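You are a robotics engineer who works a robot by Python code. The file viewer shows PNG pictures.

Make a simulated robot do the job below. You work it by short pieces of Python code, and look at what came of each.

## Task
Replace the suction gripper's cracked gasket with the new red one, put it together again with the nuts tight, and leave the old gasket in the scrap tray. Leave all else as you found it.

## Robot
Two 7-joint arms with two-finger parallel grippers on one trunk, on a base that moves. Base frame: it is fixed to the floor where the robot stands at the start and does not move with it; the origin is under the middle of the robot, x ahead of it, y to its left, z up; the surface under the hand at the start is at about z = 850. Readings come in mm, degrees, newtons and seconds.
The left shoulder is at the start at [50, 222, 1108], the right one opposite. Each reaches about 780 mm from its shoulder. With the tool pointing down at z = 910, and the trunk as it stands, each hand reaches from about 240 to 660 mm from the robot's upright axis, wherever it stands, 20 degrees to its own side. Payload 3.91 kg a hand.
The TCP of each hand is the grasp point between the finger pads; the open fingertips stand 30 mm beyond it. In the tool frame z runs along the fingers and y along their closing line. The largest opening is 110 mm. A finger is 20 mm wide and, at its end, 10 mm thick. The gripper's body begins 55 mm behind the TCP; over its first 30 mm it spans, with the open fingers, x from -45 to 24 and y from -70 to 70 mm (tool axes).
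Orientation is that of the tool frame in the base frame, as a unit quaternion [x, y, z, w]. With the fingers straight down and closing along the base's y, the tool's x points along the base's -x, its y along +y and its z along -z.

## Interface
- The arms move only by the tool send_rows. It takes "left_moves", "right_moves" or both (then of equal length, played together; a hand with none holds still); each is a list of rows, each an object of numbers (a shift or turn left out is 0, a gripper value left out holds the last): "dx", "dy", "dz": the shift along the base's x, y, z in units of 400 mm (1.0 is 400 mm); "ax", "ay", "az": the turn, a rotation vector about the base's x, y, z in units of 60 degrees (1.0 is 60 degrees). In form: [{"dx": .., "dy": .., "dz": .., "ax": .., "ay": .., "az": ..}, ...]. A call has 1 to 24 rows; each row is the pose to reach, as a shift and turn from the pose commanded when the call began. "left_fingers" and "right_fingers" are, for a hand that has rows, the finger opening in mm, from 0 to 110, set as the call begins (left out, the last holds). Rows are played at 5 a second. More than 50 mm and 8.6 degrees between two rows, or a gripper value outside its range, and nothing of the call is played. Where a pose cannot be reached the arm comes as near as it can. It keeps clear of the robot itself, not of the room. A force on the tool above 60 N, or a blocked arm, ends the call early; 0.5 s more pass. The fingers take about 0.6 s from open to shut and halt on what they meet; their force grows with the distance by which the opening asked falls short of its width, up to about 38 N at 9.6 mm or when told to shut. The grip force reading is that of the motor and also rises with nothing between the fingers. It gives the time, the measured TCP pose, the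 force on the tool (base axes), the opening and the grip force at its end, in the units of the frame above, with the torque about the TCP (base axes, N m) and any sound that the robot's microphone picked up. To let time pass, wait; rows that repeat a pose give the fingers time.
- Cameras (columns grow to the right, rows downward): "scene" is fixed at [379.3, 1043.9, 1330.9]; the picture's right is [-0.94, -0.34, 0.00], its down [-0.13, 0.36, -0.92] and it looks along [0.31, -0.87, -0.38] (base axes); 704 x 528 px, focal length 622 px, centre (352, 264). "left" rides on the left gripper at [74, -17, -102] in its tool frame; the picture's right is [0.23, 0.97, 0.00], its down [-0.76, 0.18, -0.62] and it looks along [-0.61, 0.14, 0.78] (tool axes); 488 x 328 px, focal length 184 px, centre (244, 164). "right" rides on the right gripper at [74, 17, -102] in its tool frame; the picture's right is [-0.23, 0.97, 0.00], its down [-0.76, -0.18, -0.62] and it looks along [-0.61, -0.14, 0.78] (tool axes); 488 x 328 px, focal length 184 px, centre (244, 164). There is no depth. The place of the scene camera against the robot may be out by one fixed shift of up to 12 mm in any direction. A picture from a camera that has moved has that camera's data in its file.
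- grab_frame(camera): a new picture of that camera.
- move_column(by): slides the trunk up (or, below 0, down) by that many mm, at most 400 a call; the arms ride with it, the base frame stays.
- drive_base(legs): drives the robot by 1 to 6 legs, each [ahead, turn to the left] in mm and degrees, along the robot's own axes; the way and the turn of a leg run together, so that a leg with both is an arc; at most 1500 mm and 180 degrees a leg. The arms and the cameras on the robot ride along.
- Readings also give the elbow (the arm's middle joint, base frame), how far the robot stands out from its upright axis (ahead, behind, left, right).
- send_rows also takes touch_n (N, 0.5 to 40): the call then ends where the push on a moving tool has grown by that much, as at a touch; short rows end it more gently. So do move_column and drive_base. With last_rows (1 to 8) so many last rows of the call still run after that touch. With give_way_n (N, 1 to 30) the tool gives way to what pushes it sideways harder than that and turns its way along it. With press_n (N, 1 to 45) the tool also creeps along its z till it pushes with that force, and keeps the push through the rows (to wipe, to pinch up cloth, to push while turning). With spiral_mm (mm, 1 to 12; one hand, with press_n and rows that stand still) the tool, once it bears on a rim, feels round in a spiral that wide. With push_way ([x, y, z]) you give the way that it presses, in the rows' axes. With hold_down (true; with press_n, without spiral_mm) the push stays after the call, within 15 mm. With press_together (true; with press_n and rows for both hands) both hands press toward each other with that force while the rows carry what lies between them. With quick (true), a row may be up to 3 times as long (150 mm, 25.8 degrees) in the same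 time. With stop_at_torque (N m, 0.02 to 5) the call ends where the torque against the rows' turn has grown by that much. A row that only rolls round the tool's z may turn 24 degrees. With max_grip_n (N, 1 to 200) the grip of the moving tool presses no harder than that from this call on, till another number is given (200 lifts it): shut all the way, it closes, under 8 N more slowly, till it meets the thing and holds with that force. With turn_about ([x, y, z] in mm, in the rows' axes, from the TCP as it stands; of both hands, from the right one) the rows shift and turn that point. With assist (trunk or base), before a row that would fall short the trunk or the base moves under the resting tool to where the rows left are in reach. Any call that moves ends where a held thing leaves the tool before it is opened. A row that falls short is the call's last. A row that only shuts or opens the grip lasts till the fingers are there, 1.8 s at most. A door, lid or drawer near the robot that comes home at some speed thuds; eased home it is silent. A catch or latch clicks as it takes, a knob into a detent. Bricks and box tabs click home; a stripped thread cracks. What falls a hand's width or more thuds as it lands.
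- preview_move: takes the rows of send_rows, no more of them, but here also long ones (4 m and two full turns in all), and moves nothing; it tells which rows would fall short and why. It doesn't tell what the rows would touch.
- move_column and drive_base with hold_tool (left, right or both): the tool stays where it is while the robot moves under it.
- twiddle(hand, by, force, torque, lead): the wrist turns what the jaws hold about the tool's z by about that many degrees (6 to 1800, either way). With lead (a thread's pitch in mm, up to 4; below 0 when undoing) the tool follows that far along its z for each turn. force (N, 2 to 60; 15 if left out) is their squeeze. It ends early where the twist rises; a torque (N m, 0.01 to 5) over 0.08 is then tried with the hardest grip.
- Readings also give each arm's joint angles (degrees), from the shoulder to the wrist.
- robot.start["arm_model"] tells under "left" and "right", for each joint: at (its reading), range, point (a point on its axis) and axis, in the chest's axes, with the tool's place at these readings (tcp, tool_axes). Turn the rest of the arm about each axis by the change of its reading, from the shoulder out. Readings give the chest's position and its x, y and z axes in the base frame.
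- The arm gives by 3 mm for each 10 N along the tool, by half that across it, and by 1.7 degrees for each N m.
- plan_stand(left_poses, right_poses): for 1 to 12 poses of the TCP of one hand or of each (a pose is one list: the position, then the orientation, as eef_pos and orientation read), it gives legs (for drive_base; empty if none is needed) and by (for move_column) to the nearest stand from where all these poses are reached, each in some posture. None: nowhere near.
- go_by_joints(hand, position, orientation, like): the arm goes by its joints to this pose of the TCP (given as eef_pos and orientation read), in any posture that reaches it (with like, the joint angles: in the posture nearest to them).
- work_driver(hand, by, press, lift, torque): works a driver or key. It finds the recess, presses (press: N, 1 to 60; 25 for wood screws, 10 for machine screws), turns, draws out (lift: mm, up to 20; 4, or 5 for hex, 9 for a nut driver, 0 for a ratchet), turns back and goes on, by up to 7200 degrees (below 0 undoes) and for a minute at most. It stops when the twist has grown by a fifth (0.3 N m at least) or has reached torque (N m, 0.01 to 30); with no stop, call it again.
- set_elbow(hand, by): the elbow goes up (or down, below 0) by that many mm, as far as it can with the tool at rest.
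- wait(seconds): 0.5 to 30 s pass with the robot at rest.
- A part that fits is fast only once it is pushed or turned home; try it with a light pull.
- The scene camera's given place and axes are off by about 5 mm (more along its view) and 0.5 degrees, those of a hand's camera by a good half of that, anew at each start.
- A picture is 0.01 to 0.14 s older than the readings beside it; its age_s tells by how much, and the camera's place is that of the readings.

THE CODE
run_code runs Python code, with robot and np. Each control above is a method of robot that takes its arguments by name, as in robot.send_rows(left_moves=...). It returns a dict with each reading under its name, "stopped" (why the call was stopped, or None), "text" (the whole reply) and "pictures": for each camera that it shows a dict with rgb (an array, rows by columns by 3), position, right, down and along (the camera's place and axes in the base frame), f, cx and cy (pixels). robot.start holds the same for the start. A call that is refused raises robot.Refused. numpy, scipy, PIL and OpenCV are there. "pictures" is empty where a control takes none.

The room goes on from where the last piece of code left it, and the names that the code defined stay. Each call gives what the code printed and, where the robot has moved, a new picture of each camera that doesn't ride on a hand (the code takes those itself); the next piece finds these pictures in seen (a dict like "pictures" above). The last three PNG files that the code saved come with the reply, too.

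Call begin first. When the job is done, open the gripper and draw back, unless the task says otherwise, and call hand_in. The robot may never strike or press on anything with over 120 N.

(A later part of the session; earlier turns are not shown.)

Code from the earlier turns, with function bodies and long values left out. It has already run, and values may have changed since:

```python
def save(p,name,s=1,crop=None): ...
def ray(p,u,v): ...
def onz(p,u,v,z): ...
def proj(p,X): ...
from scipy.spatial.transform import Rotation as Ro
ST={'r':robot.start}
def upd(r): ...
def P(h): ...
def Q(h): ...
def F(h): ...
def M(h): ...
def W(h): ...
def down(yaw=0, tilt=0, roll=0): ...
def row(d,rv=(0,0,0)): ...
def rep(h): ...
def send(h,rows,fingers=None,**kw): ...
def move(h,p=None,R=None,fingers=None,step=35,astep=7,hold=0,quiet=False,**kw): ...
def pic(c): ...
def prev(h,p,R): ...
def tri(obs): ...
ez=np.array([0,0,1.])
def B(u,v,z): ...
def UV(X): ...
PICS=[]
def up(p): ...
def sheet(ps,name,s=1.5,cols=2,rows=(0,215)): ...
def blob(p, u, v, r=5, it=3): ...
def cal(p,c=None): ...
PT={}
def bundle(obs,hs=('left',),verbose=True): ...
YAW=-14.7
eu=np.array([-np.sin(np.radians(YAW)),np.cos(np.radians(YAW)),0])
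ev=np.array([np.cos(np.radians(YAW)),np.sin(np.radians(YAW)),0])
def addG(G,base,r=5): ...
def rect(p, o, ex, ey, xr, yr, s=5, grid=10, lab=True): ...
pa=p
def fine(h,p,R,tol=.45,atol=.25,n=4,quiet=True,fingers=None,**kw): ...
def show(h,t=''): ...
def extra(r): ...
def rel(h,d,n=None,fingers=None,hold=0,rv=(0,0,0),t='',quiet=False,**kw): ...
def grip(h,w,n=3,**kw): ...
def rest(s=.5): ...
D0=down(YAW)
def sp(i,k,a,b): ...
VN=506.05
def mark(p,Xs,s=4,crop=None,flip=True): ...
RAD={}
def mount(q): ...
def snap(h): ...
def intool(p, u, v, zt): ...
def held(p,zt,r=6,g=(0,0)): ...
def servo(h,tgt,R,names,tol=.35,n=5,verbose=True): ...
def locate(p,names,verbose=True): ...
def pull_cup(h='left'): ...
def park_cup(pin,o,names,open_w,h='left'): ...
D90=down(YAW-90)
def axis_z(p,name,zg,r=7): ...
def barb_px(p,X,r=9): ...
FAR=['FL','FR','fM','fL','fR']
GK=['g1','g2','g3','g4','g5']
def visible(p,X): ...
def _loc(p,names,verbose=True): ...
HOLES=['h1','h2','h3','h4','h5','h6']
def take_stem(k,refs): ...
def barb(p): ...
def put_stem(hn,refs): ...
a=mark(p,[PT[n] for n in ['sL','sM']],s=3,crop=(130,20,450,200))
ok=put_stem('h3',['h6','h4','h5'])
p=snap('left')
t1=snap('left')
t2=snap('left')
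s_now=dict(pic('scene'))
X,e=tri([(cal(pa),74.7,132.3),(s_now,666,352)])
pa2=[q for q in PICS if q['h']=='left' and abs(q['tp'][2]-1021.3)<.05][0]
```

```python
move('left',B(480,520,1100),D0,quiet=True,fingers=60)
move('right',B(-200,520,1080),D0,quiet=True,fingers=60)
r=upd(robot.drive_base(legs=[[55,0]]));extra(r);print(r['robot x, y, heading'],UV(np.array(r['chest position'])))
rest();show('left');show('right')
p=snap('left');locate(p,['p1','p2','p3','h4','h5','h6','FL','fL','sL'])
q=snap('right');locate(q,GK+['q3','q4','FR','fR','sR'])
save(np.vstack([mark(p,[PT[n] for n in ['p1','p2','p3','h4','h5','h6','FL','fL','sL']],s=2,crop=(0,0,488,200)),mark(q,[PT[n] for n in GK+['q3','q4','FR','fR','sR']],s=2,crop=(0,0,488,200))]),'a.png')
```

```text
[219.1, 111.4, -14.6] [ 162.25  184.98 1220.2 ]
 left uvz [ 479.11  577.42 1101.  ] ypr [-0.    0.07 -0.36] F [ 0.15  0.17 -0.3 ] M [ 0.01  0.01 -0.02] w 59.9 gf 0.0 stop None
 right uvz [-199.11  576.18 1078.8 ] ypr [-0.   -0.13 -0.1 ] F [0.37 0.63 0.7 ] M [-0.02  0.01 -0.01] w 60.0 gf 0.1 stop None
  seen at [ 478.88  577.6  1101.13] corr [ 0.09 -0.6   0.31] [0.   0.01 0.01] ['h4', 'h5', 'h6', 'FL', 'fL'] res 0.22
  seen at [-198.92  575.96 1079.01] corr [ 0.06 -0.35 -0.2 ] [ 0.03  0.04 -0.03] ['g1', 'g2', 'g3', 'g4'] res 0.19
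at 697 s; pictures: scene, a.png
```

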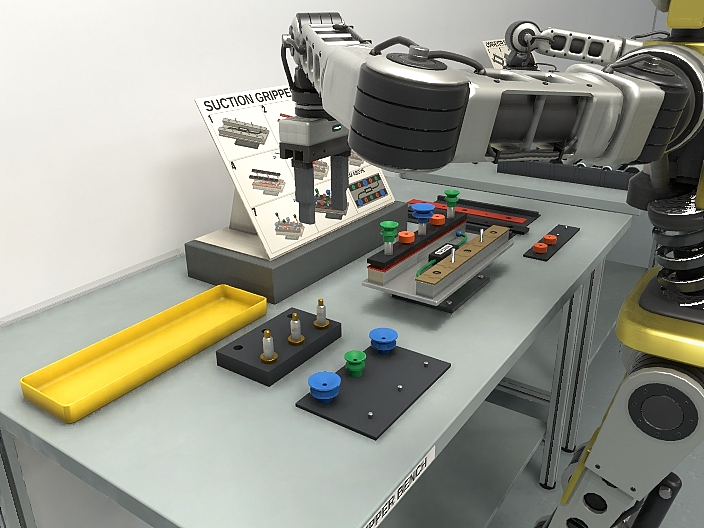

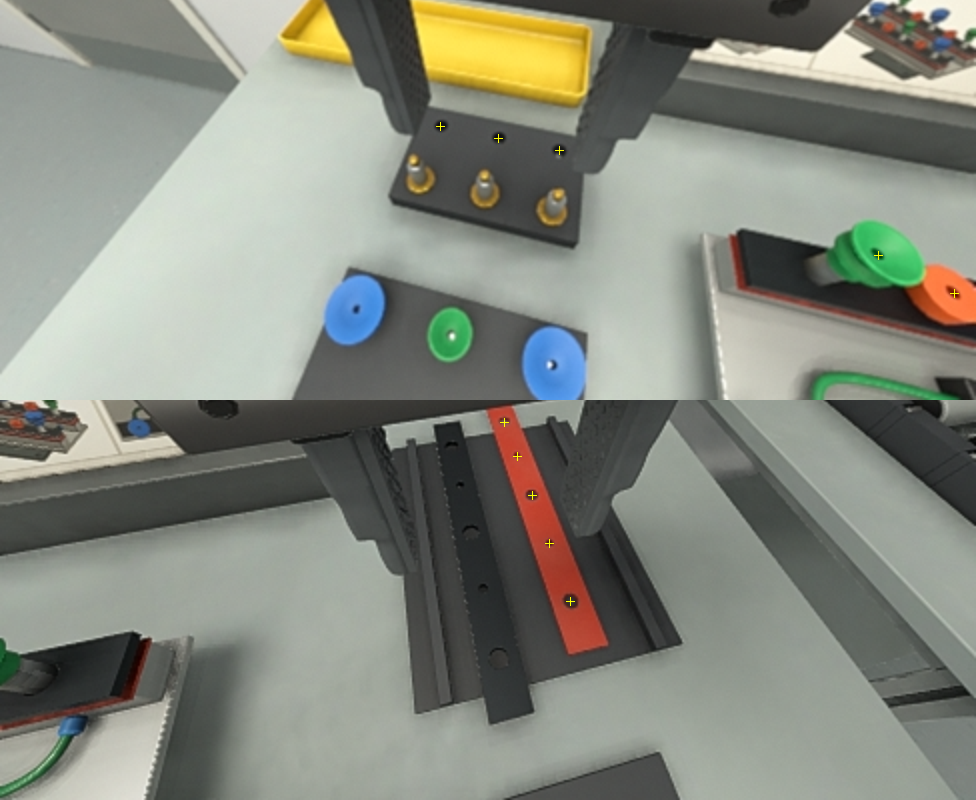

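```python
move('left',B(300,520,1070),down(YAW-45),quiet=True,fingers=6)
move('left',B(137,VN,1060),D90,quiet=True)
move('left',B(137,VN,985),D90,quiet=True)
R2=FAR+['sL','sM','sR']
p=servo('left',B(137,VN,978),D90,R2,tol=1.2,n=2)
rel('left',(0,0,-16),n=22,touch_n=3); rest(); p=snap('left'); locate(p,R2); show('left')
rel('left',(0,0,40))
move('left',B(165.1,VN,1003),D90,quiet=True,fingers=43)
p=servo('left',B(165.1,VN,1000),D90,R2,tol=.8,n=3)
print(ST['r']['left_joint angles'])
save(mark(p,[PT[n] for n in R2],s=3,crop=(100,0,400,200)),'a.png')
save(rect(p,B(0,0,936),-eu,ev,(-290,-120),(470,580),6),'b.png')
```

```text
seen at [137.48 506.53 978.99] corr [-0.49  1.2   0.12] [ 0.02 -0.05 -0.28] ['FL', 'FR', 'fM', 'sM'] res 1.48
  servo 1 err [-0.48 -0.48 -0.99] a [ 0.11 -0.16 -0.02]
 left uvz [137.65 505.   965.  ] ypr [-90.    -0.09  -0.07] F [0.13 0.48 0.2 ] M [ 0.03  0.02 -0.01] w 5.2 gf 0.1 stop stopped in row 22 (left hand): the force on the tool changed by as much as was asked; the commanded pose now lies on the row's line, as far along as the tool got
  >> stopped in row 22 (left hand): the force on the tool changed by as much as was asked; the commanded pose now lies on the row's line, as far along as the tool got
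  seen at [137.61 505.94 965.22] corr [-0.44  0.19 -0.48] [ 0.02 -0.01 -0.27] ['FL', 'fM', 'sM'] res 0.25
 left uvz [137.65 505.   965.  ] ypr [-90.    -0.09  -0.07] F [-0.11  0.75 -0.3 ] M [-0.01  0.01  0.03] w 5.2 gf 0.0 stop None
 left uvz [ 139.48  505.24 1005.  ] ypr [-90.    -0.09  -0.07] F [ 0.05 -0.22  0.4 ] M [ 0.02 -0.03  0.02] w 5.2 gf 0.0 stop None
  seen at [164.41 506.26 999.73] corr [-0.65 -0.16 -0.16] [ 0.01 -0.01 -0.2 ] ['FL', 'fM', 'sM'] res 0.6
  servo 1 err [ 0.69 -0.21  0.27] a [ 0.06 -0.12  0.  ]
[88.7, 17.3, -95.6, 114.8, 86.5, -85.0, 7.9]
at 712 s; pictures: scene, a.png, b.png
```

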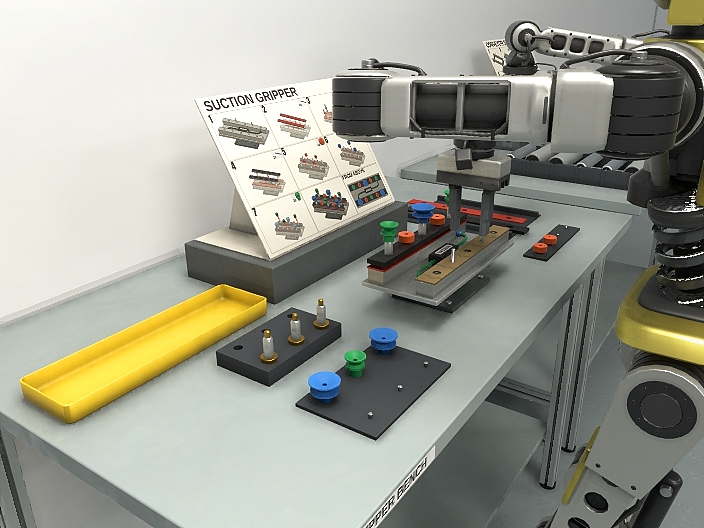

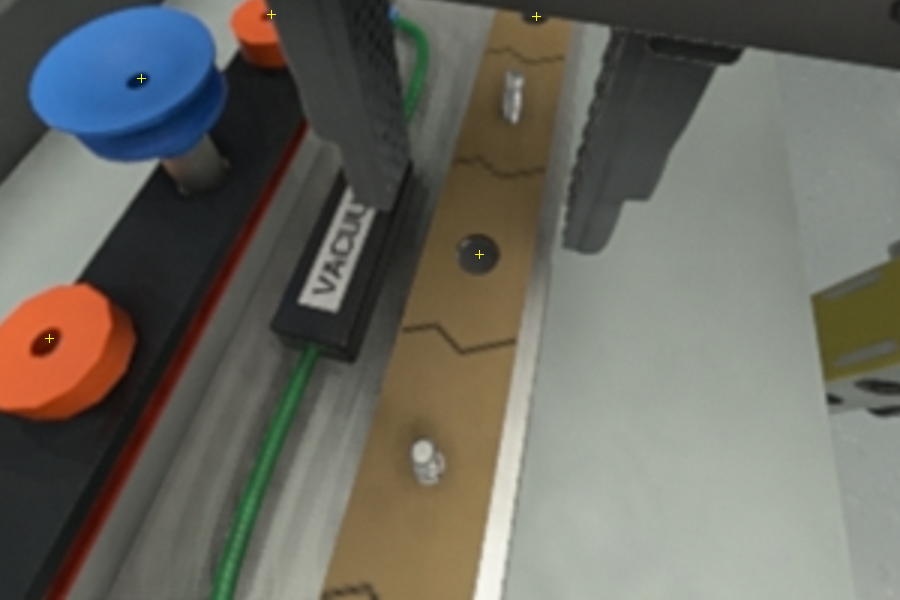

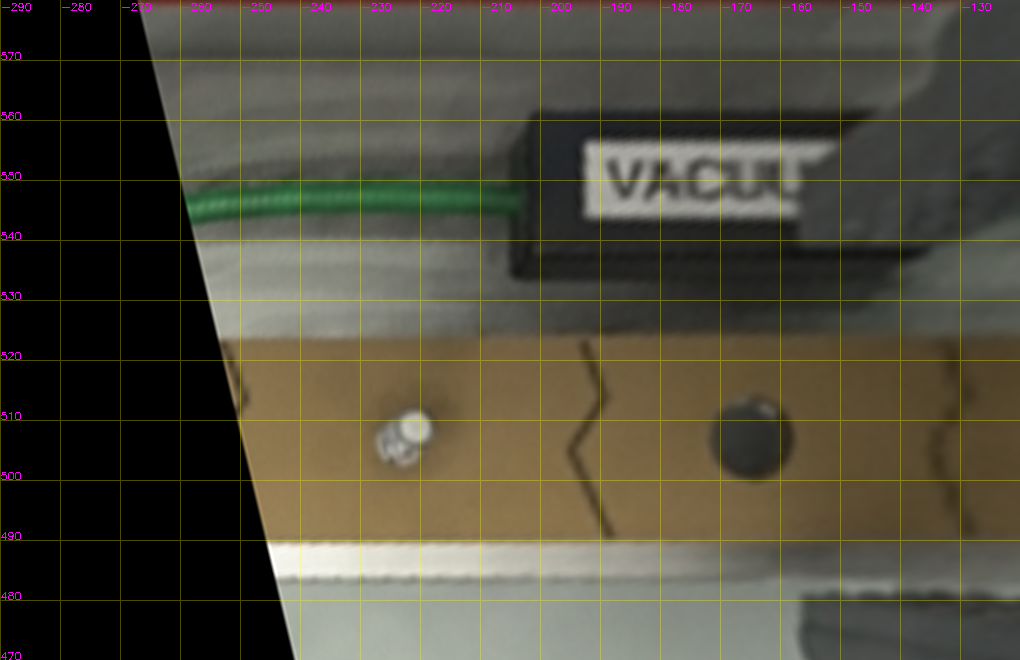

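```python
rel('left',(0,0,-39.5),n=14,touch_n=3)
p=servo('left',B(165.1,VN+.2,960.2),D90,['FL','fM','sM'],tol=.8,n=3)
grip('left',0,n=6,max_grip_n=20)
rest();p=snap('left');locate(p,['FL','fM','sM']);show('left')
a=mark(p,[PT[n] for n in R2],s=3,crop=(130,0,370,200))
rel('left',(0,0,3),n=3,hold=1);rel('left',(0,0,4),n=3,hold=1)
p=snap('left');locate(p,['FL','fM'])
save(np.hstack([a,mark(p,[PT[n] for n in R2],s=3,crop=(130,0,370,200))]),'a.png')
save(pic('scene'),'b.png',7,(400,200,530,320))
```

```text
left uvz [161.81 506.83 959.2 ] ypr [-89.84  -0.09  -0.07] F [-0.71 -0.74 -0.4 ] M [-0.02  0.01 -0.01] w 43.3 gf 0.0 stop None
  seen at [164.8  506.46 959.19] corr [-1.15  0.77 -0.06] [ 0.03 -0.03 -0.52] ['FL', 'sM'] res 0.31
  servo 2 err [ 0.3  -0.21  1.01] a [ 0.07 -0.19 -0.05]
grip left uvz [165.   505.99 959.5 ] ypr [-89.93  -0.18  -0.14] F [ 0.36 -0.2   0.7 ] M [ 0.02 -0.01  0.01] w 33.6 gf 19.0 stop None
  seen at [164.   506.74 959.46] corr [-1.95  1.06  0.21] [ 0.01 -0.01 -0.05] ['FL', 'sM'] res 0.06
 left uvz [165.   505.99 959.5 ] ypr [-89.93  -0.18  -0.14] F [ 0.02 -0.73  0.5 ] M [-0.01  0.01  0.02] w 33.6 gf 18.7 stop None
 left uvz [163.72 506.23 963.4 ] ypr [-89.93  -0.18  -0.14] F [ 1.11 -0.5  -0.6 ] M [-0.02  0.01  0.02] w 33.6 gf 19.4 stop None
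 left uvz [163.68 507.27 966.1 ] ypr [-89.93  -0.18  -0.14] F [-1.17 -0.11  0.3 ] M [-0.01  0.02  0.03] w 33.6 gf 18.6 stop None
  seen at [163.47 506.94 966.61] corr [-0.55  0.25 -0.21] [ 0.02  0.   -0.07] ['FL', 'fM'] res 0.16
at 722 s; pictures: scene, a.png, b.png
```

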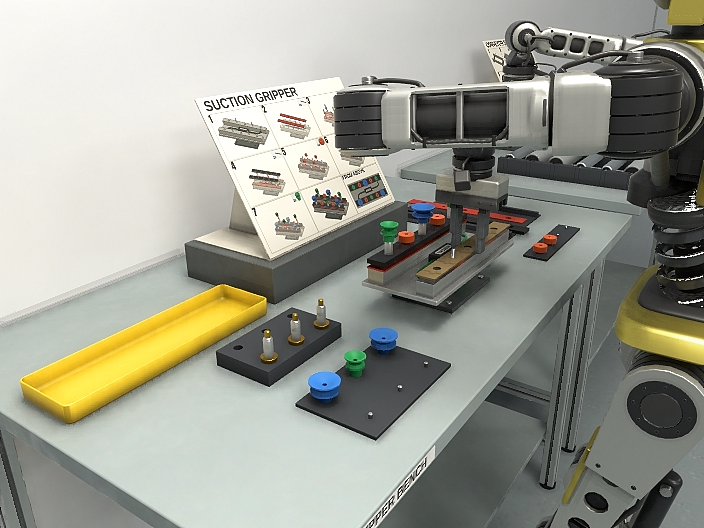

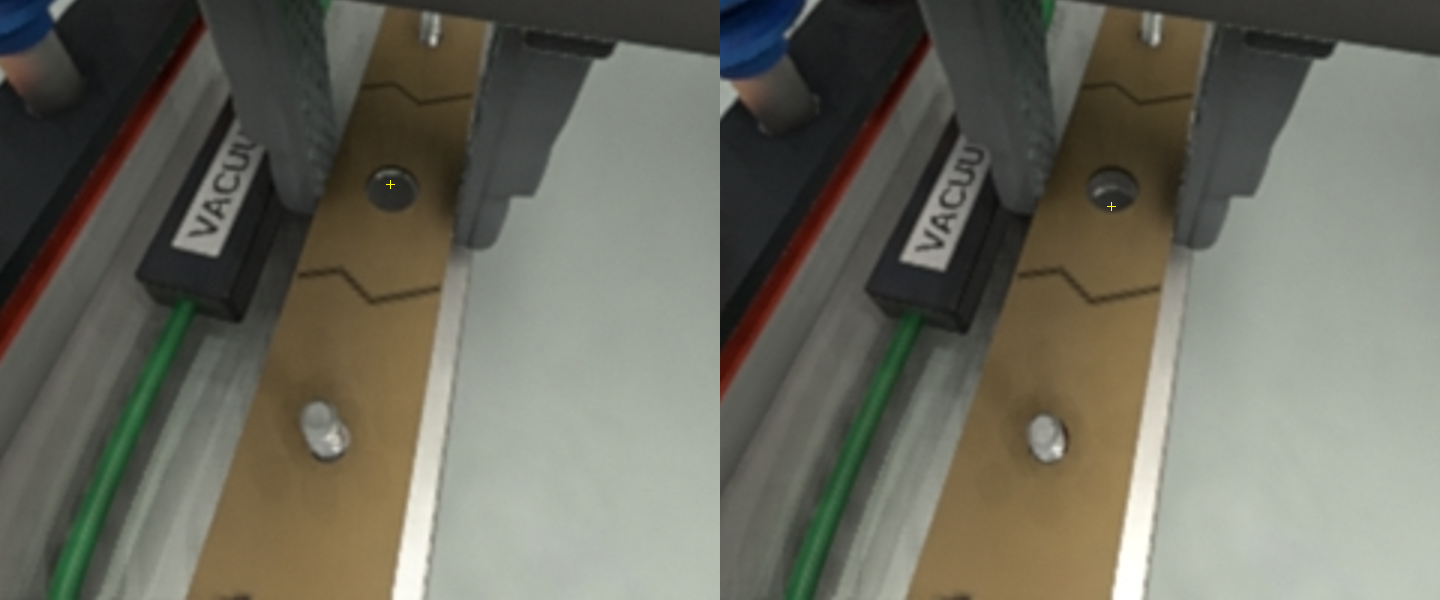

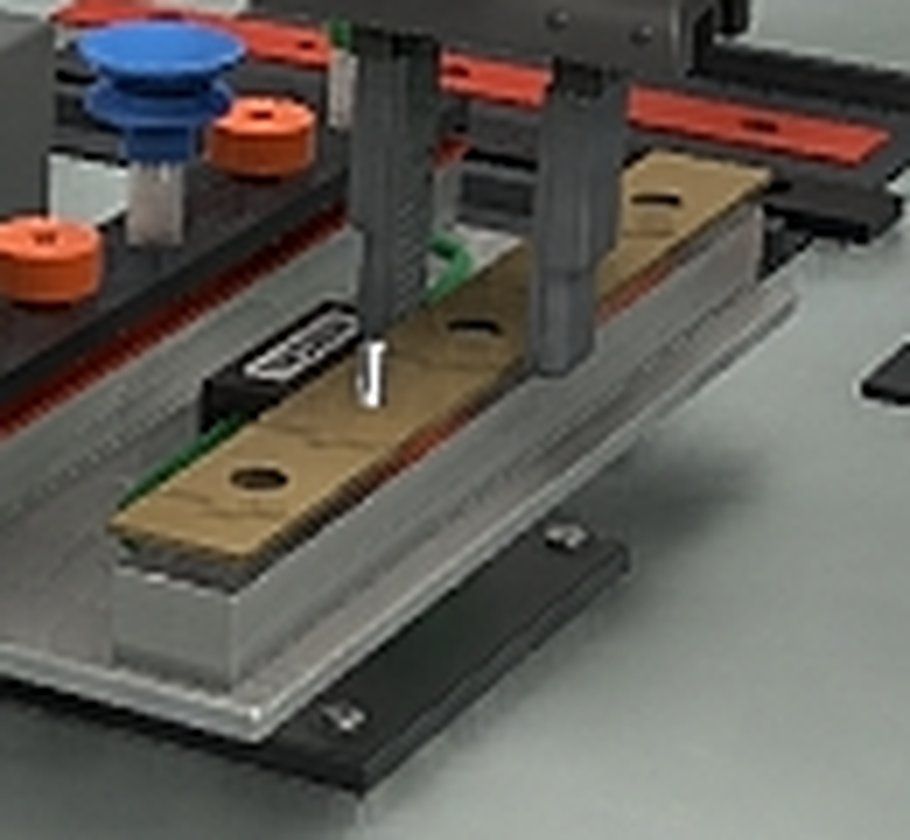

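```python
for i in range(4): rel('left',(0,0,6),n=4,hold=1)
rel('left',(0,0,40),n=6)
move('left',B(165,VN,1070),D90,quiet=True)
save(pic('scene'),'b.png',6,(380,160,540,320))
def DT(tl,yw=-90): return Ro.from_rotvec(-eu*np.radians(tl))*down(YAW+yw)
move('left',B(560,540,1070),D90,quiet=True,step=25);show('left')
for (u,v,tl) in [(605,792,5),(605,792,10),(605,792,14)]:
    print(u,v,tl,end=' ');prev('left',B(u,v,888),DT(tl))
```

```text
left uvz [163.3  505.82 971.6 ] ypr [-89.93  -0.18  -0.14] F [ 1.28 -0.23 -1.5 ] M [-0.02  0.04 -0.03] w 33.6 gf 19.7 stop None
 left uvz [164.39 505.22 978.6 ] ypr [-89.93  -0.18  -0.14] F [ 0.44  0.09 -0.3 ] M [0.01 0.02 0.01] w 33.6 gf 19.3 stop None
 left uvz [164.71 506.48 985.5 ] ypr [-89.93  -0.18  -0.14] F [ 0.8  -0.11  0.7 ] M [-0.01  0.   -0.01] w 33.6 gf 19.4 stop None
 left uvz [163.21 506.26 989.2 ] ypr [-89.93  -0.18  -0.14] F [ 0.16 -0.56  0.2 ] M [ 0.03 -0.02  0.02] w 33.6 gf 19.3 stop None
 left uvz [ 164.84  504.59 1031.7 ] ypr [-89.93  -0.18  -0.14] F [-0.32 -0.02 -0.2 ] M [0.01 0.02 0.  ] w 33.6 gf 19.6 stop None
 left uvz [ 561.01  538.88 1070.5 ] ypr [-90.09  -0.32   0.04] F [-0.15 -0.58  0.2 ] M [ 0.03 -0.01  0.01] w 33.6 gf 18.6 stop None
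605 792 5 left hand would fall short: row 1 (row 1: the arm is stretched; short by 15.0 mm and 0.0 degrees; the last pose is in reach with the trunk moved by -100.0 mm; with assist the robot looks for a place from which the rows are in reach)
605 792 10 every row is in reach
605 792 14 every row is in reach
at 733 s; pictures: scene, b.png
```

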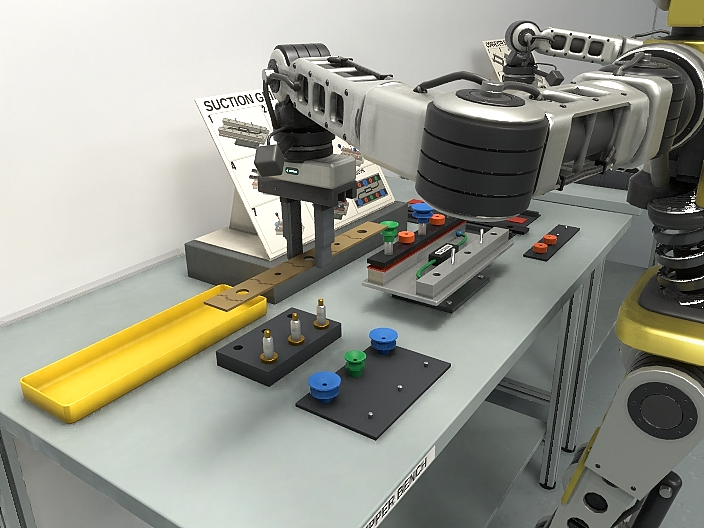

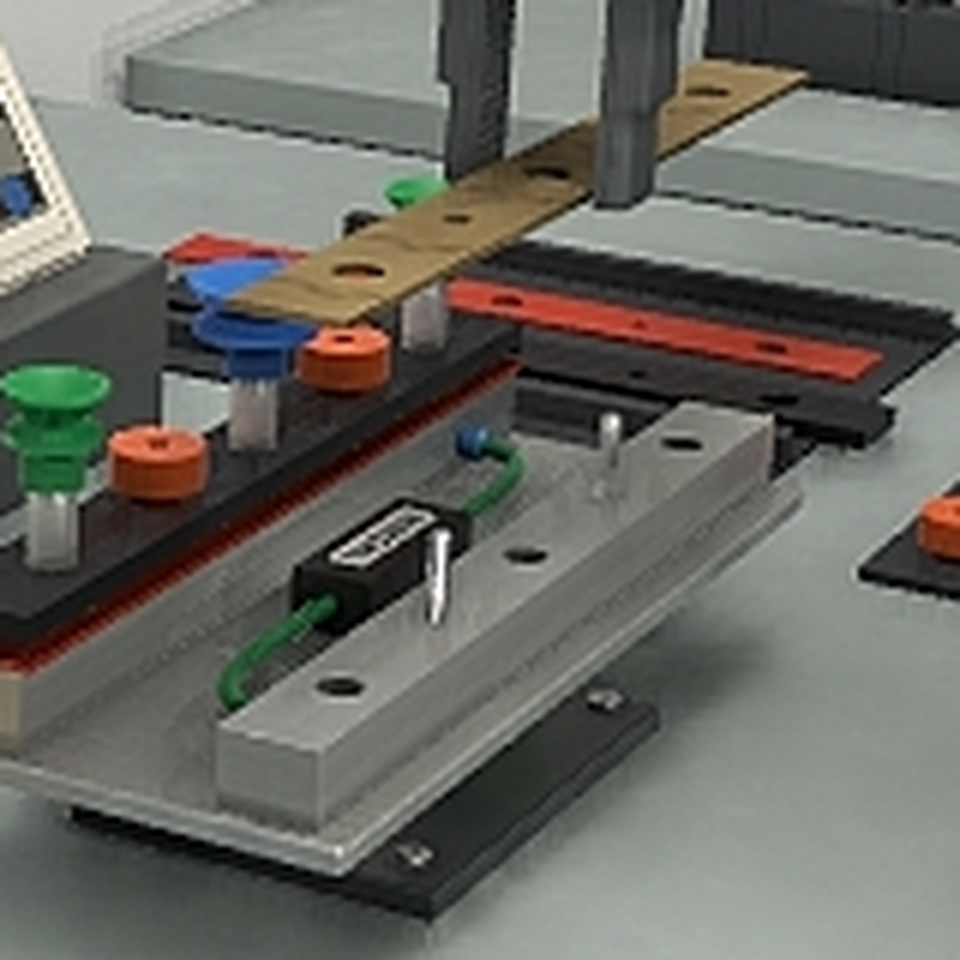

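```python
move('left',B(612,700,1020),DT(8),quiet=True,step=25)
move('left',B(612,797,960),DT(12),quiet=True,step=20)
move('left',B(612,797,925),DT(12),quiet=True,step=15,hold=1);rest();show('left')
p=snap('left');save(up(p),'a.png',2.5,(0,110,488,328))
print(ST['r']['left_elbow'])
```

```text
left uvz [611.36 796.22 925.7 ] ypr [-89.93  -0.01  12.03] F [-0.88 -0.6   0.1 ] M [ 0.01  0.01 -0.01] w 33.6 gf 19.0 stop None
[606.2, 407.8, 1167.3]
at 738 s; pictures: scene, a.png
```

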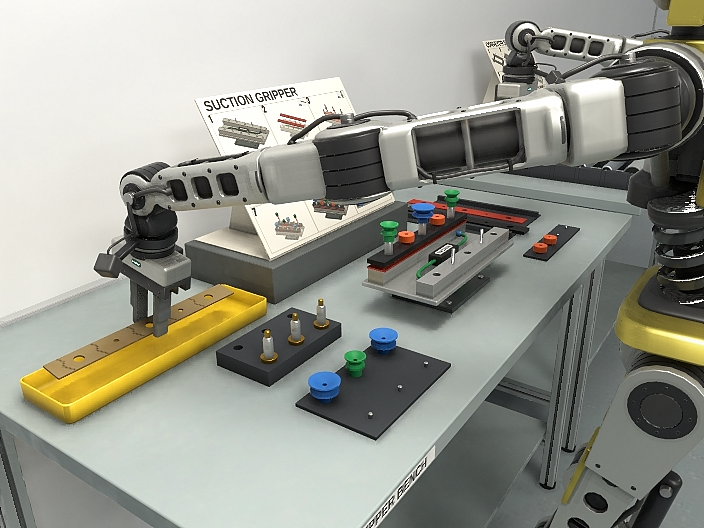

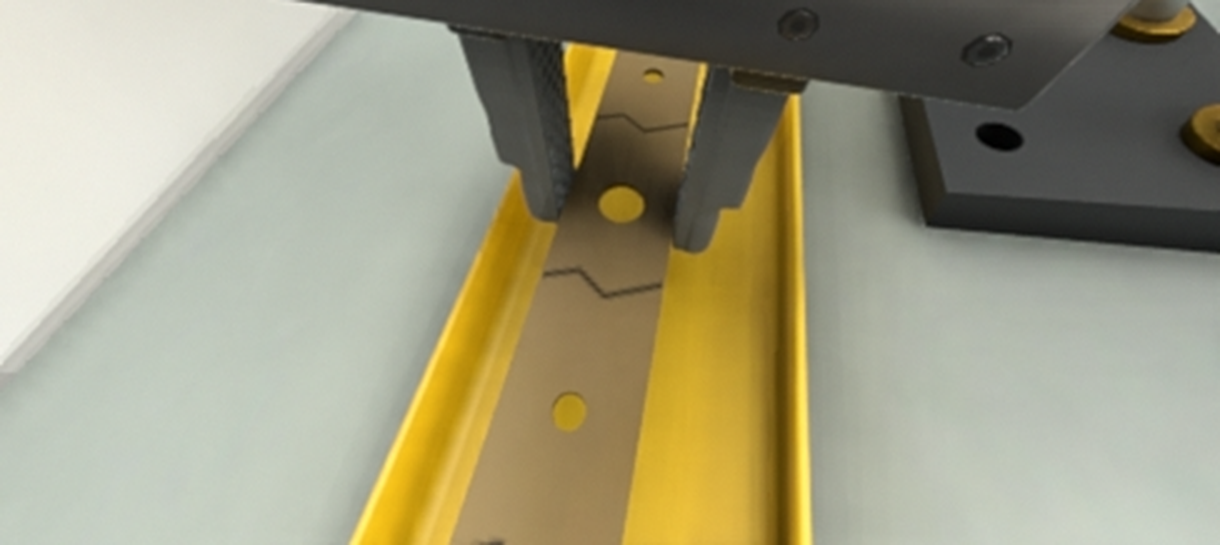

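```python
rel('left',(0,-1,-42),n=24,touch_n=2.5)
if P('left')[2]<894:
    rel('left',(0,0,1),n=1)
    grip('left',43)
    rel('left',(0,-8,60),n=6)
p=snap('left');save(up(p),'a.png',2.5,(0,110,488,328))
```

```text
left uvz [611.98 795.44 888.8 ] ypr [-89.92   0.06  11.94] F [0.39 0.31 0.7 ] M [0.   0.   0.03] w 33.6 gf 18.7 stop stopped in row 23 (left hand): the force on the tool changed by as much as was asked; the commanded pose now lies on the row's line, as far along as the tool got
  >> stopped in row 23 (left hand): the force on the tool changed by as much as was asked; the commanded pose now lies on the row's line, as far along as the tool got
 left uvz [612.1 795.1 889.1] ypr [-89.93  -0.01  12.03] F [ 0.46  0.19 -0.9 ] M [ 0.03 -0.02  0.  ] w 33.5 gf 18.1 stop None
grip left uvz [612.12 795.2  889.4 ] ypr [-89.93  -0.01  12.03] F [0.52 0.79 0.4 ] M [0.   0.   0.01] w 42.6 gf 0.0 stop None
 left uvz [612.28 787.51 950.2 ] ypr [-89.92   0.06  11.94] F [ 0.41 -0.   -0.8 ] M [-0.05  0.    0.02] w 42.6 gf 0.1 stop None
at 746 s; pictures: scene, a.png
```

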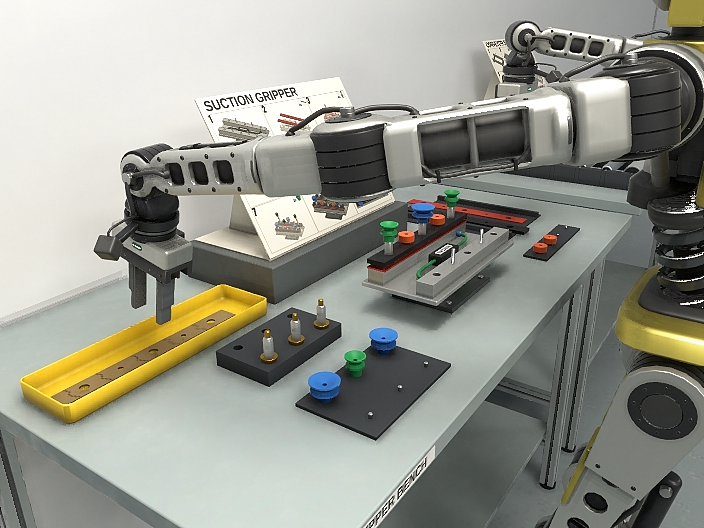

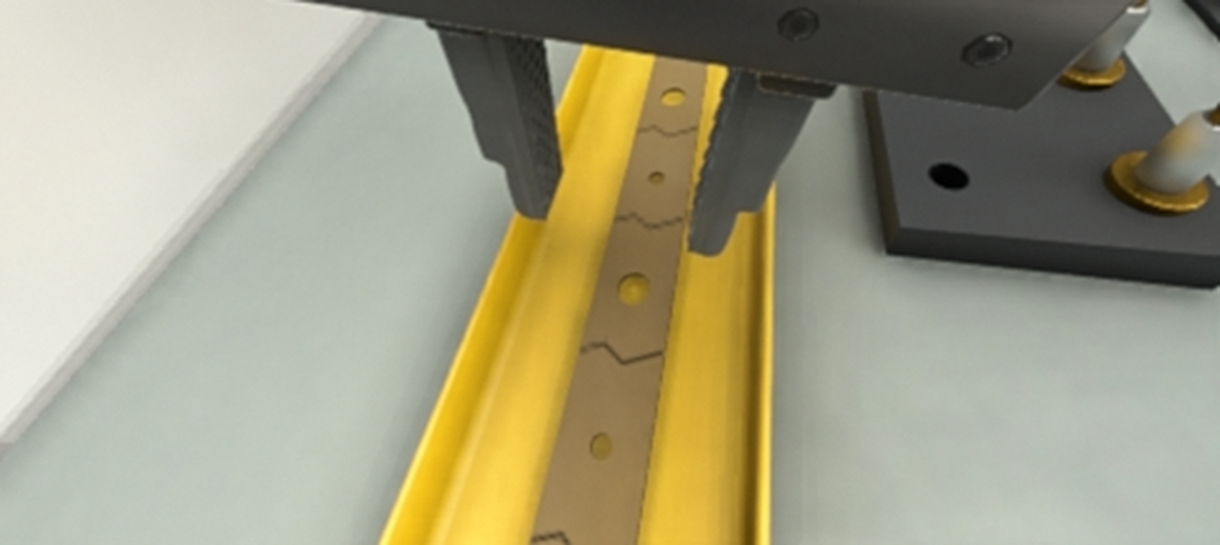

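```python
move('left',B(600,680,1040),DT(5),quiet=True)
move('left',B(540,540,1080),D0,quiet=True)
SR=[]
move('right',B(0,530,1060),down(YAW-30),quiet=True,fingers=100)
for (u,v,z,yw) in [(100,530,1050,-20),(165,550,1050,-20),(165,506,1045,-90),(200,506,1045,-90),(230,520,1050,-60),(165,530,1050,-120)]:
    move('right',B(u,v,z),down(YAW+yw),quiet=True,hold=1);rest();q=snap('right');locate(q,FAR);SR.append(q)
sheet(SR,'b.png')
```

```text
seen at [  98.9   528.93 1051.22] corr [-0.24 -0.68 -0.1 ] [ 0.01  0.01 -0.03] ['FL', 'FR', 'fR'] res 0.08
  seen at [ 165.71  548.16 1049.78] corr [-0.6   0.52 -0.01] [-0.02 -0.01  0.03] ['FR', 'fM', 'fL'] res 0.16
  seen at [ 163.36  506.45 1045.73] corr [-0.5  -1.07  0.1 ] [-0.    0.01  0.01] ['FL', 'fM'] res 0.16
  seen at [ 200.81  505.27 1046.32] corr [-0.5  -0.71 -0.03] [-0.01  0.01 -0.02] ['FL'] res 0.05
  seen at [ 228.04  520.02 1048.84] corr [-0.77 -0.01  0.01] [-0.01  0.   -0.03] ['fL'] res 0.05
  seen at [ 164.64  529.8  1051.14] corr [ 0.18 -1.04 -0.17] [0.02 0.01 0.04] ['FR', 'fM'] res 0.25
at 765 s; pictures: scene, b.png
```

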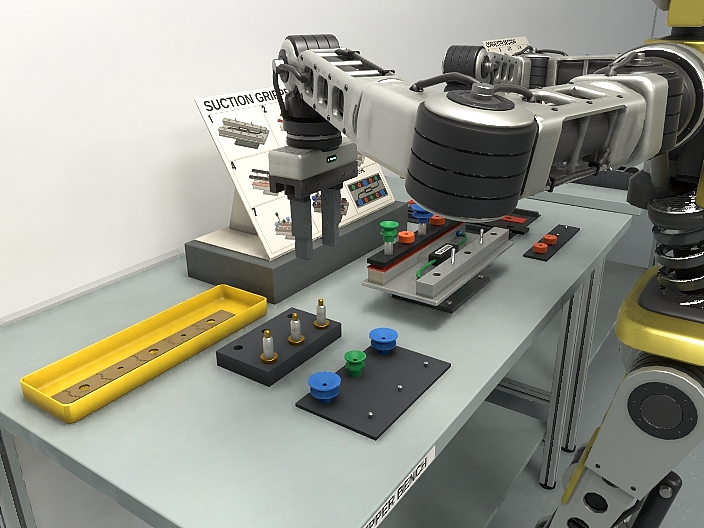

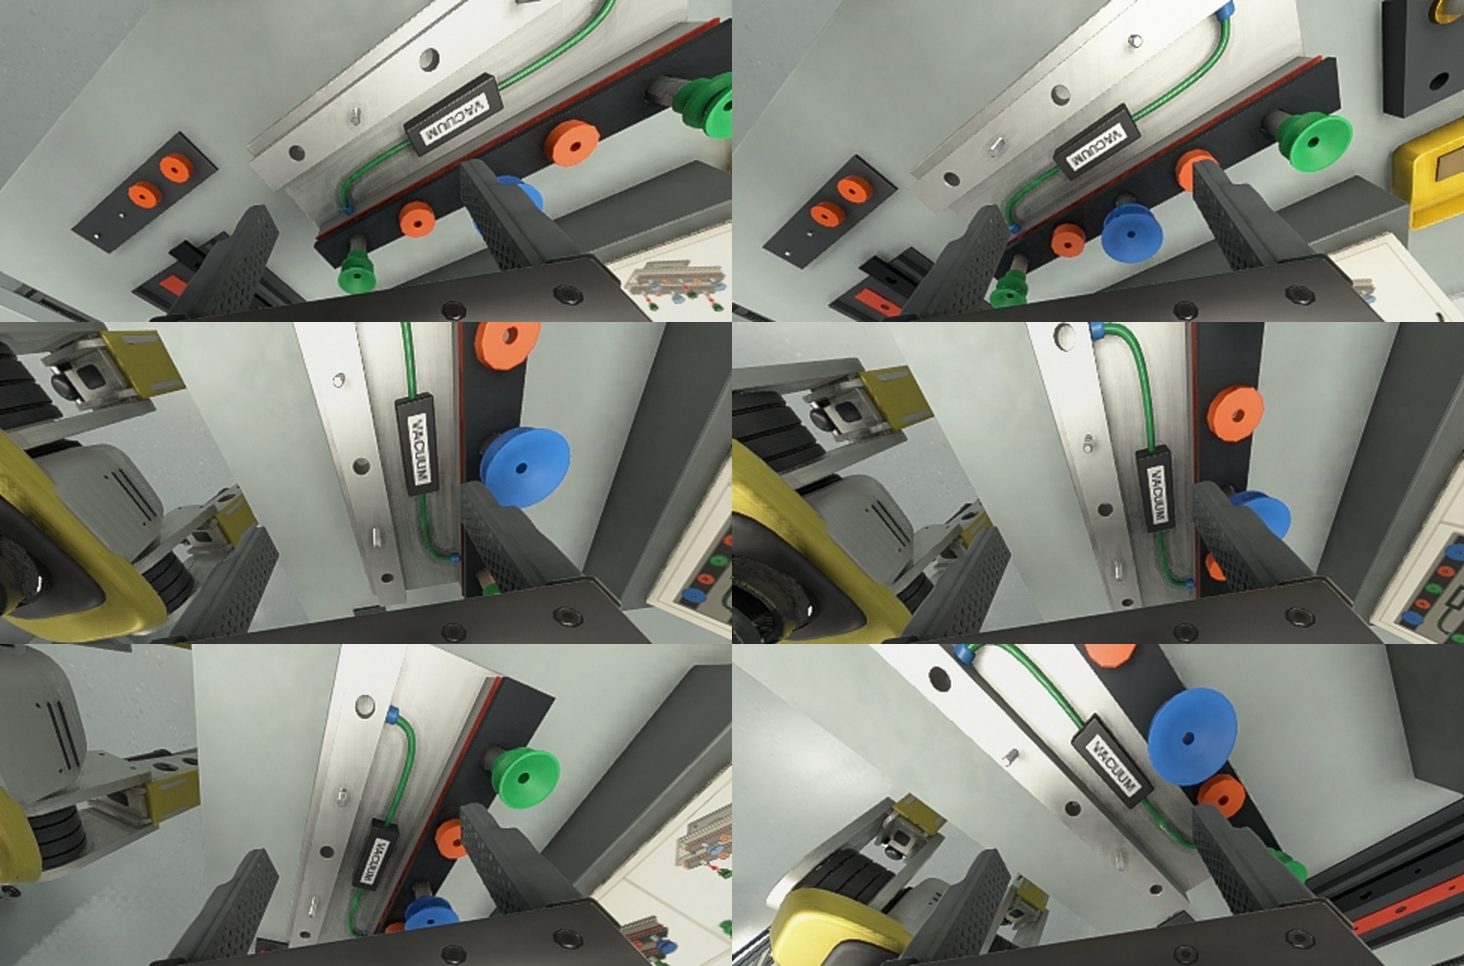

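```python
for n,ks in dict(sM=[(0,429,59),(1,1060,95),(2,361,466),(3,1105,510),(4,327,852),(5,1073,808)],sR=[(0,297,153),(1,951,179),(2,387,578),(5,1156,889)]).items():
    ob=[]
    for k,a,b in ks:
        u,v=blob(SR[k],(a-732*(k%2))/1.5,(b-322*(k//2))/1.5,9); ob.append((SR[k]['fix'],u,v))
    X,e=tri(ob);print(n,UV(X),np.abs(e).max())
ob=[]
for k,a,b in [(1,1135,42),(2,338,381),(3,1088,448),(5,1007,762)]: ob.append((SR[k]['fix'],(a-732*(k%2))/1.5,(b-322*(k//2))/1.5))
X,e=tri(ob);print('stud',UV(X),e)
move('right',B(0,530,1060),down(YAW-30),quiet=True,fingers=6)
move('right',B(-275.7,690,1000),D0,quiet=True)
move('right',B(-275.7,690,905),D0,quiet=True)
p=servo('right',B(-275.7,690,898),D0,GK,tol=1.2,n=2)
rel('right',(0,0,-16),n=22,touch_n=3); rest(); p=snap('right'); locate(p,GK); show('right')
rel('right',(0,0,25))
move('right',B(-275.7,714,915),D0,quiet=True,fingers=46)
p=servo('right',B(-275.7,714,905),D0,GK,tol=.6,n=3)
print(ST['r']['right_joint angles'])
save(mark(p,[PT[n] for n in GK],s=3,crop=(100,0,400,200)),'a.png')
```

```text
sM [165.19 505.94 936.06] 0.6
sR [ 50.77 506.02 936.37] 0.3
stud [222.38 505.89 958.83] [array([ 0.8, -0.5]), array([-0.2,  0.7]), array([-0.2,  0.3]), array([ 0.4, -0.4])]
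  seen at [-275.57  690.1   898.16] corr [-0.66  0.56  0.07] [-0.01 -0.    0.01] ['g2'] res 0.06
  servo 1 err [-0.13 -0.1  -0.16] a [ 0.18  0.3  -0.22]
 right uvz [-273.08  689.88  887.6 ] ypr [ 0.22 -0.36 -0.07] F [-0.51 -0.38  0.4 ] M [-0.03  0.02  0.  ] w 5.7 gf 0.1 stop stopped in row 20 (right hand): the force on the tool changed by as much as was asked; the commanded pose now lies on the row's line, as far along as the tool got
  >> stopped in row 20 (right hand): the force on the tool changed by as much as was asked; the commanded pose now lies on the row's line, as far along as the tool got
  seen at [-273.34  690.76  887.39] corr [0.11 0.61 0.05] [-0. -0. -0.] ['g2'] res 0.04
 right uvz [-273.08  689.88  887.6 ] ypr [ 0.22 -0.34  0.04] F [0.44 0.09 0.6 ] M [ 0.02  0.03 -0.05] w 5.7 gf 0.0 stop None
 right uvz [-272.43  688.78  913.2 ] ypr [ 0.22 -0.36 -0.07] F [-0.01 -0.82  0.8 ] M [0.02 0.01 0.02] w 5.6 gf 0.0 stop None
  seen at [-273.93  705.13  910.13] corr [0.13 1.49 0.13] [-0.01 -0.02 -0.05] ['g2', 'g3', 'g4'] res 0.19
  servo 2 err [-1.77  8.87 -5.13] a [0.42 0.29 0.87]
[76.4, 52.1, -93.2, 58.6, -90.3, 73.4, -172.5]
at 782 s; pictures: scene, a.png
```

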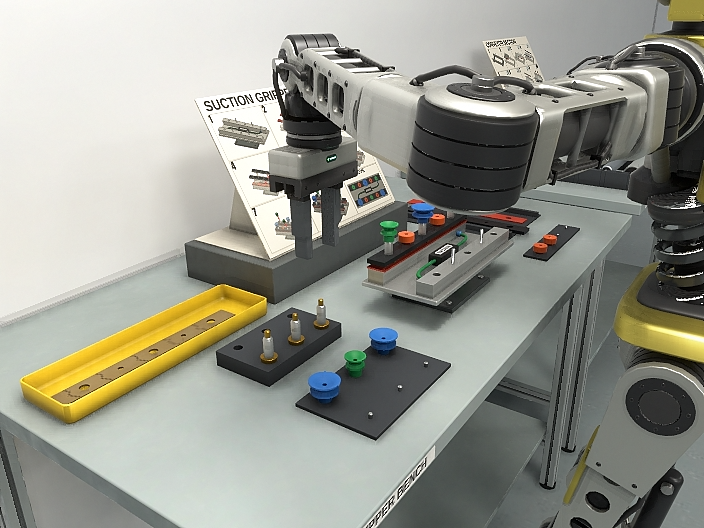

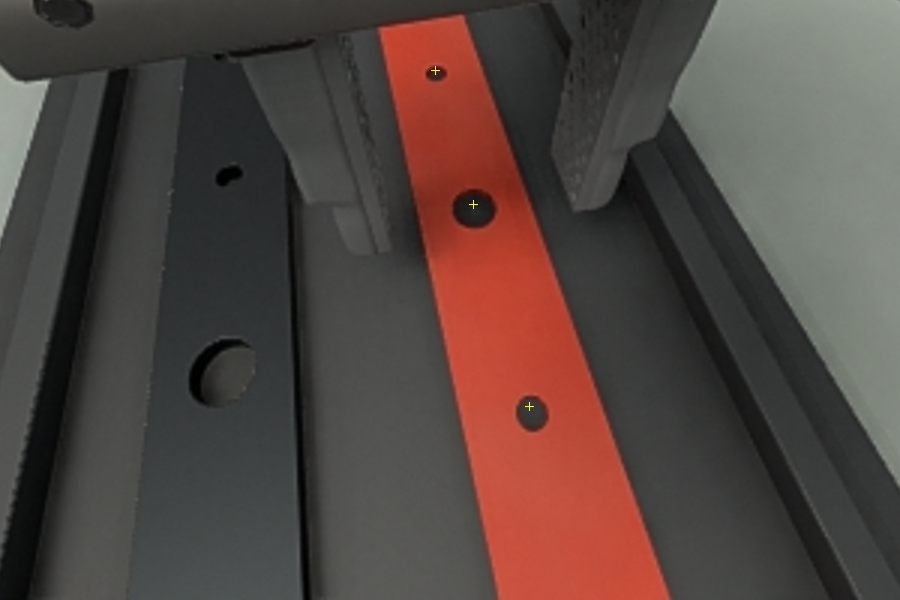

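```python
rel('right',(0,-15,45),n=5,hold=1)
move('right',B(-275.7,690,960),D90,quiet=True,hold=1);show('right')
D180=down(YAW-180)
move('right',B(-275.7,714,950),D180,quiet=True,hold=1);show('right');print(ST['r']['right_joint angles'])
move('right',B(-275.7,714,912),D180,quiet=True,hold=1)
p=servo('right',B(-275.7,714,905),D180,GK,tol=.6,n=3)
print(ST['r']['right_joint angles'])
save(mark(p,[PT[n] for n in GK],s=3,crop=(100,0,400,200)),'a.png')
```

```text
right uvz [-274.85  687.86  956.3 ] ypr [-0.93 -0.5  -0.28] F [ 0.17 -0.15  0.8 ] M [-0.01  0.01 -0.02] w 45.4 gf 0.1 stop None
 right uvz [-273.88  691.95  957.6 ] ypr [-89.93  -0.04  -0.32] F [-0.65  0.27  0.  ] M [ 0.02  0.03 -0.02] w 45.4 gf 0.1 stop None
 right uvz [-276.4   713.08  949.  ] ypr [179.64   0.34  -0.05] F [-0.4  -0.72 -0.5 ] M [-0.02  0.01 -0.04] w 45.4 gf 0.1 stop None
[80.4, 52.1, -91.7, 57.8, -90.1, 78.6, 5.9]
  seen at [-275.77  714.19  904.73] corr [ 0.8  -0.45  0.36] [ 0.01  0.01 -0.06] ['g2', 'g3', 'g4'] res 0.28
  servo 2 err [ 0.07 -0.19  0.27] a [-0.4   0.08  0.22]
[75.1, 48.7, -91.7, 51.9, -89.4, 73.7, 3.1]
at 793 s; pictures: scene, a.png
```

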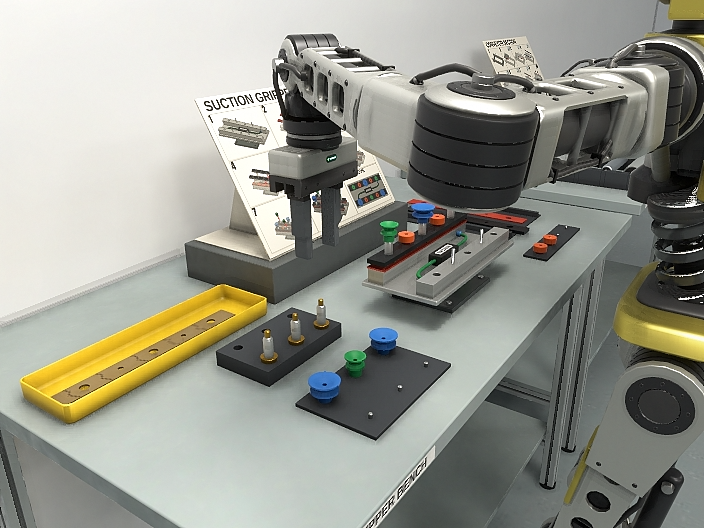

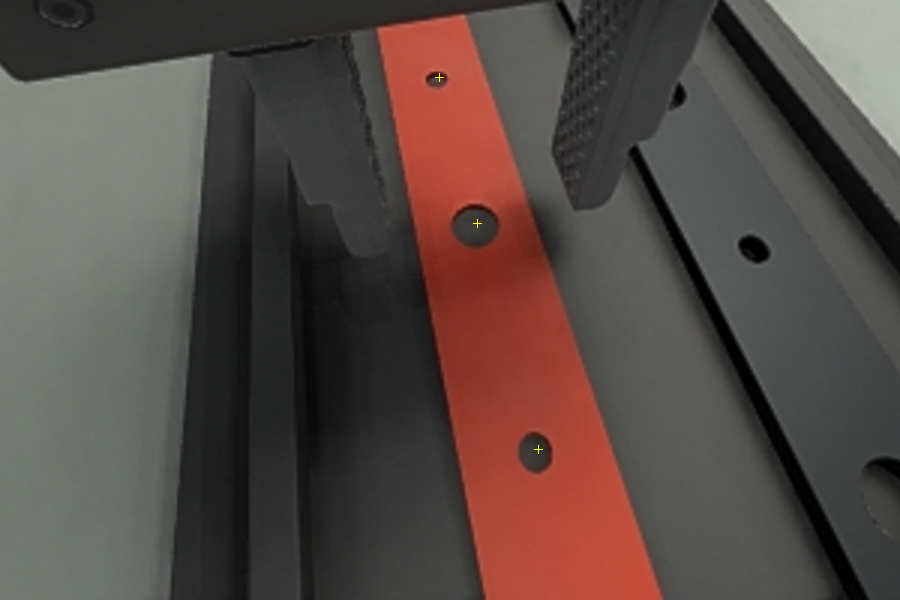

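```python
rel('right',(0,0,-24),n=24,touch_n=3)
rel('right',(0,0,-.5),n=1,hold=2)
p=snap('right');locate(p,GK)
grip('right',0,n=7,max_grip_n=28)
rest();p=snap('right');locate(p,GK);show('right')
a=mark(p,[PT[n] for n in GK],s=3,crop=(130,0,370,200))
rel('right',(0,0,4),n=4,hold=1);rel('right',(0,0,16),n=4,hold=1)
rest();p=snap('right');PG=p
save(np.hstack([a,mark(p,[PT[n] for n in GK],s=3,crop=(130,0,370,200))]),'a.png')
```

```text
right uvz [-275.89  715.43  884.4 ] ypr [179.75  -0.06  -0.45] F [ 0.2  -1.19  1.3 ] M [ 0.    0.01 -0.01] w 45.4 gf 0.1 stop stopped in row 24 (right hand): the force on the tool changed by as much as was asked; the commanded pose now lies on the row's line, as far along as the tool got
  >> stopped in row 24 (right hand): the force on the tool changed by as much as was asked; the commanded pose now lies on the row's line, as far along as the tool got
 right uvz [-275.89  715.43  884.4 ] ypr [179.75  -0.03  -0.23] F [ 0.53 -0.35  2.3 ] M [-0.01 -0.06 -0.04] w 45.4 gf 0.1 stop None
  seen at [-275.72  714.68  884.76] corr [ 0.63 -0.99  0.32] [0.   0.   0.02] ['g3', 'g4'] res 0.17
grip right uvz [-275.89  715.43  884.3 ] ypr [179.77   0.1   -0.13] F [-0.87  0.23  1.1 ] M [ 0.02 -0.01  0.02] w 33.6 gf 22.7 stop None
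  seen at [-275.55  714.54  884.18] corr [ 1.03 -0.9   0.78] [0.   0.   0.03] ['g3', 'g4'] res 0.4
 right uvz [-275.89  715.43  884.3 ] ypr [179.77   0.1   -0.13] F [-0.78 -0.62  3.4 ] M [ 0.04  0.02 -0.03] w 33.6 gf 23.1 stop None
 right uvz [-276.02  716.08  887.1 ] ypr [179.77  -0.01  -0.11] F [-0.62 -0.77 -0.9 ] M [ 0.01 -0.02 -0.01] w 33.6 gf 23.1 stop None
 right uvz [-276.37  713.18  901.6 ] ypr [179.75   0.1   -0.13] F [ 0.48 -0.13 -0.7 ] M [-0.   -0.01  0.  ] w 33.6 gf 23.3 stop None
at 805 s; pictures: scene, a.png
```

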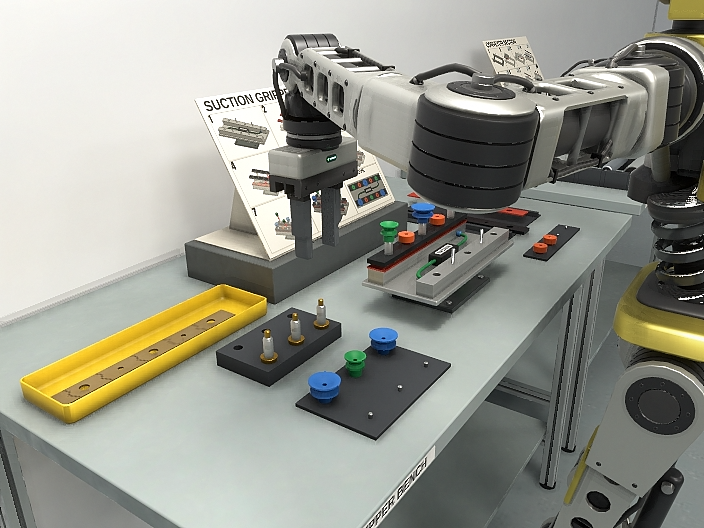

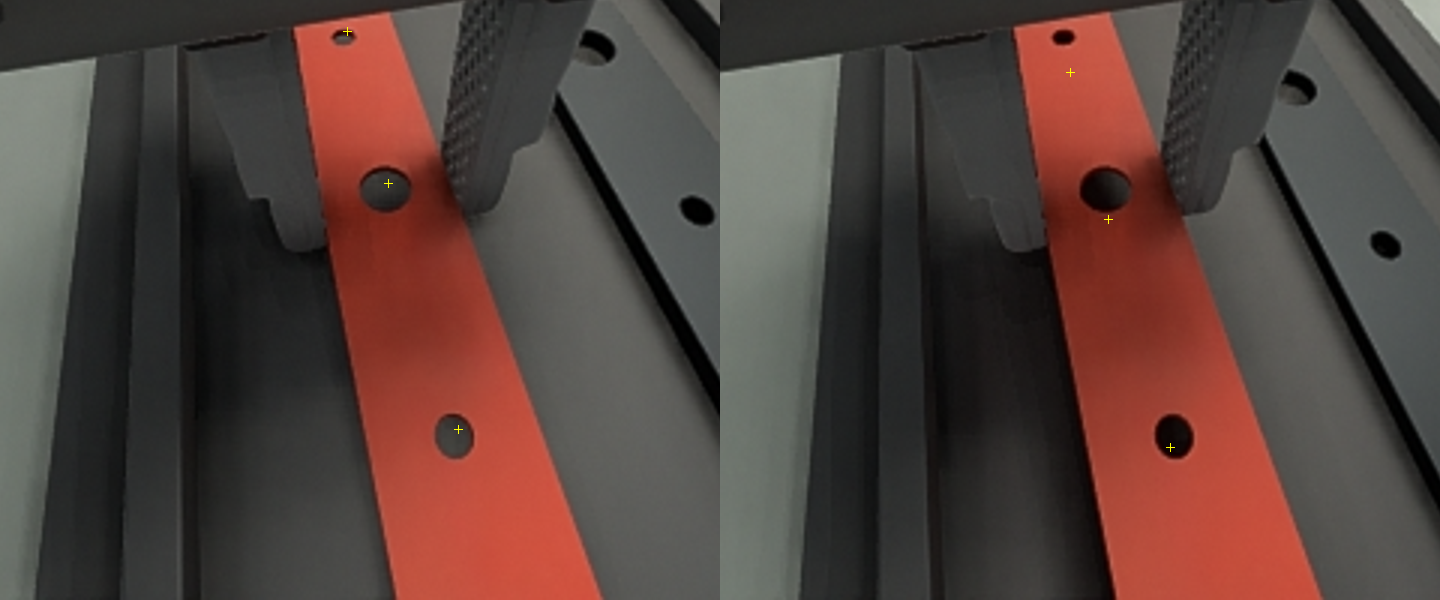

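```python
def strip_in_hand(p,zt=24,rs=(4,12,11)):
    px=[blob(p,*proj(cal(p),p['tp']+p['tR'].apply([x,0,zt])),r) for x,r in zip((-57.5,0,57.5),rs)]
    zs=np.arange(zt-8,zt+8,.05)
    d=[abs(np.linalg.norm(intool(p,*px[2],z)-intool(p,*px[1],z))-57.5) for z in zs]; z=zs[int(np.argmin(d))]
    return np.array([intool(p,*q,z) for q in px])
H=strip_in_hand(PG);print(H)
move('right',B(-275,700,1040),D180,quiet=True,step=15)
move('right',B(-200,560,1060),down(YAW-150),quiet=True,step=18,astep=4)
move('right',B(-60,506,1060),D90,quiet=True,step=18,astep=4)
move('right',B(165.1,506,1060),D90,quiet=True,step=18)
move('right',B(165.1,506,1005),D90,quiet=True,step=12)
p=servo('right',B(165.1,506,1000),D90,FAR,tol=.6,n=3)
H=strip_in_hand(p);print(H)
save(mark(p,[PT[n] for n in FAR]+[B(222.6,VN,959),B(107.6,VN,959)],s=3,crop=(100,0,400,200)),'a.png')
save(pic('scene'),'b.png',6,(380,170,540,320))
```

```text
[[-58.9    0.62  24.05]
 [ -0.52   0.64  24.05]
 [ 56.98   0.03  24.05]]
  seen at [165.03 506.71 999.96] corr [-0.66  0.05  0.65] [ 0.01 -0.06 -0.06] ['FL', 'FR', 'fM'] res 0.33
  servo 2 err [ 0.07 -0.71  0.04] a [0.11 0.18 0.24]
[[-63.56  -0.01  26.75]
 [ -0.67   0.12  26.75]
 [ 56.83  -0.36  26.75]]
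at 820 s; pictures: scene, a.png, b.png
```

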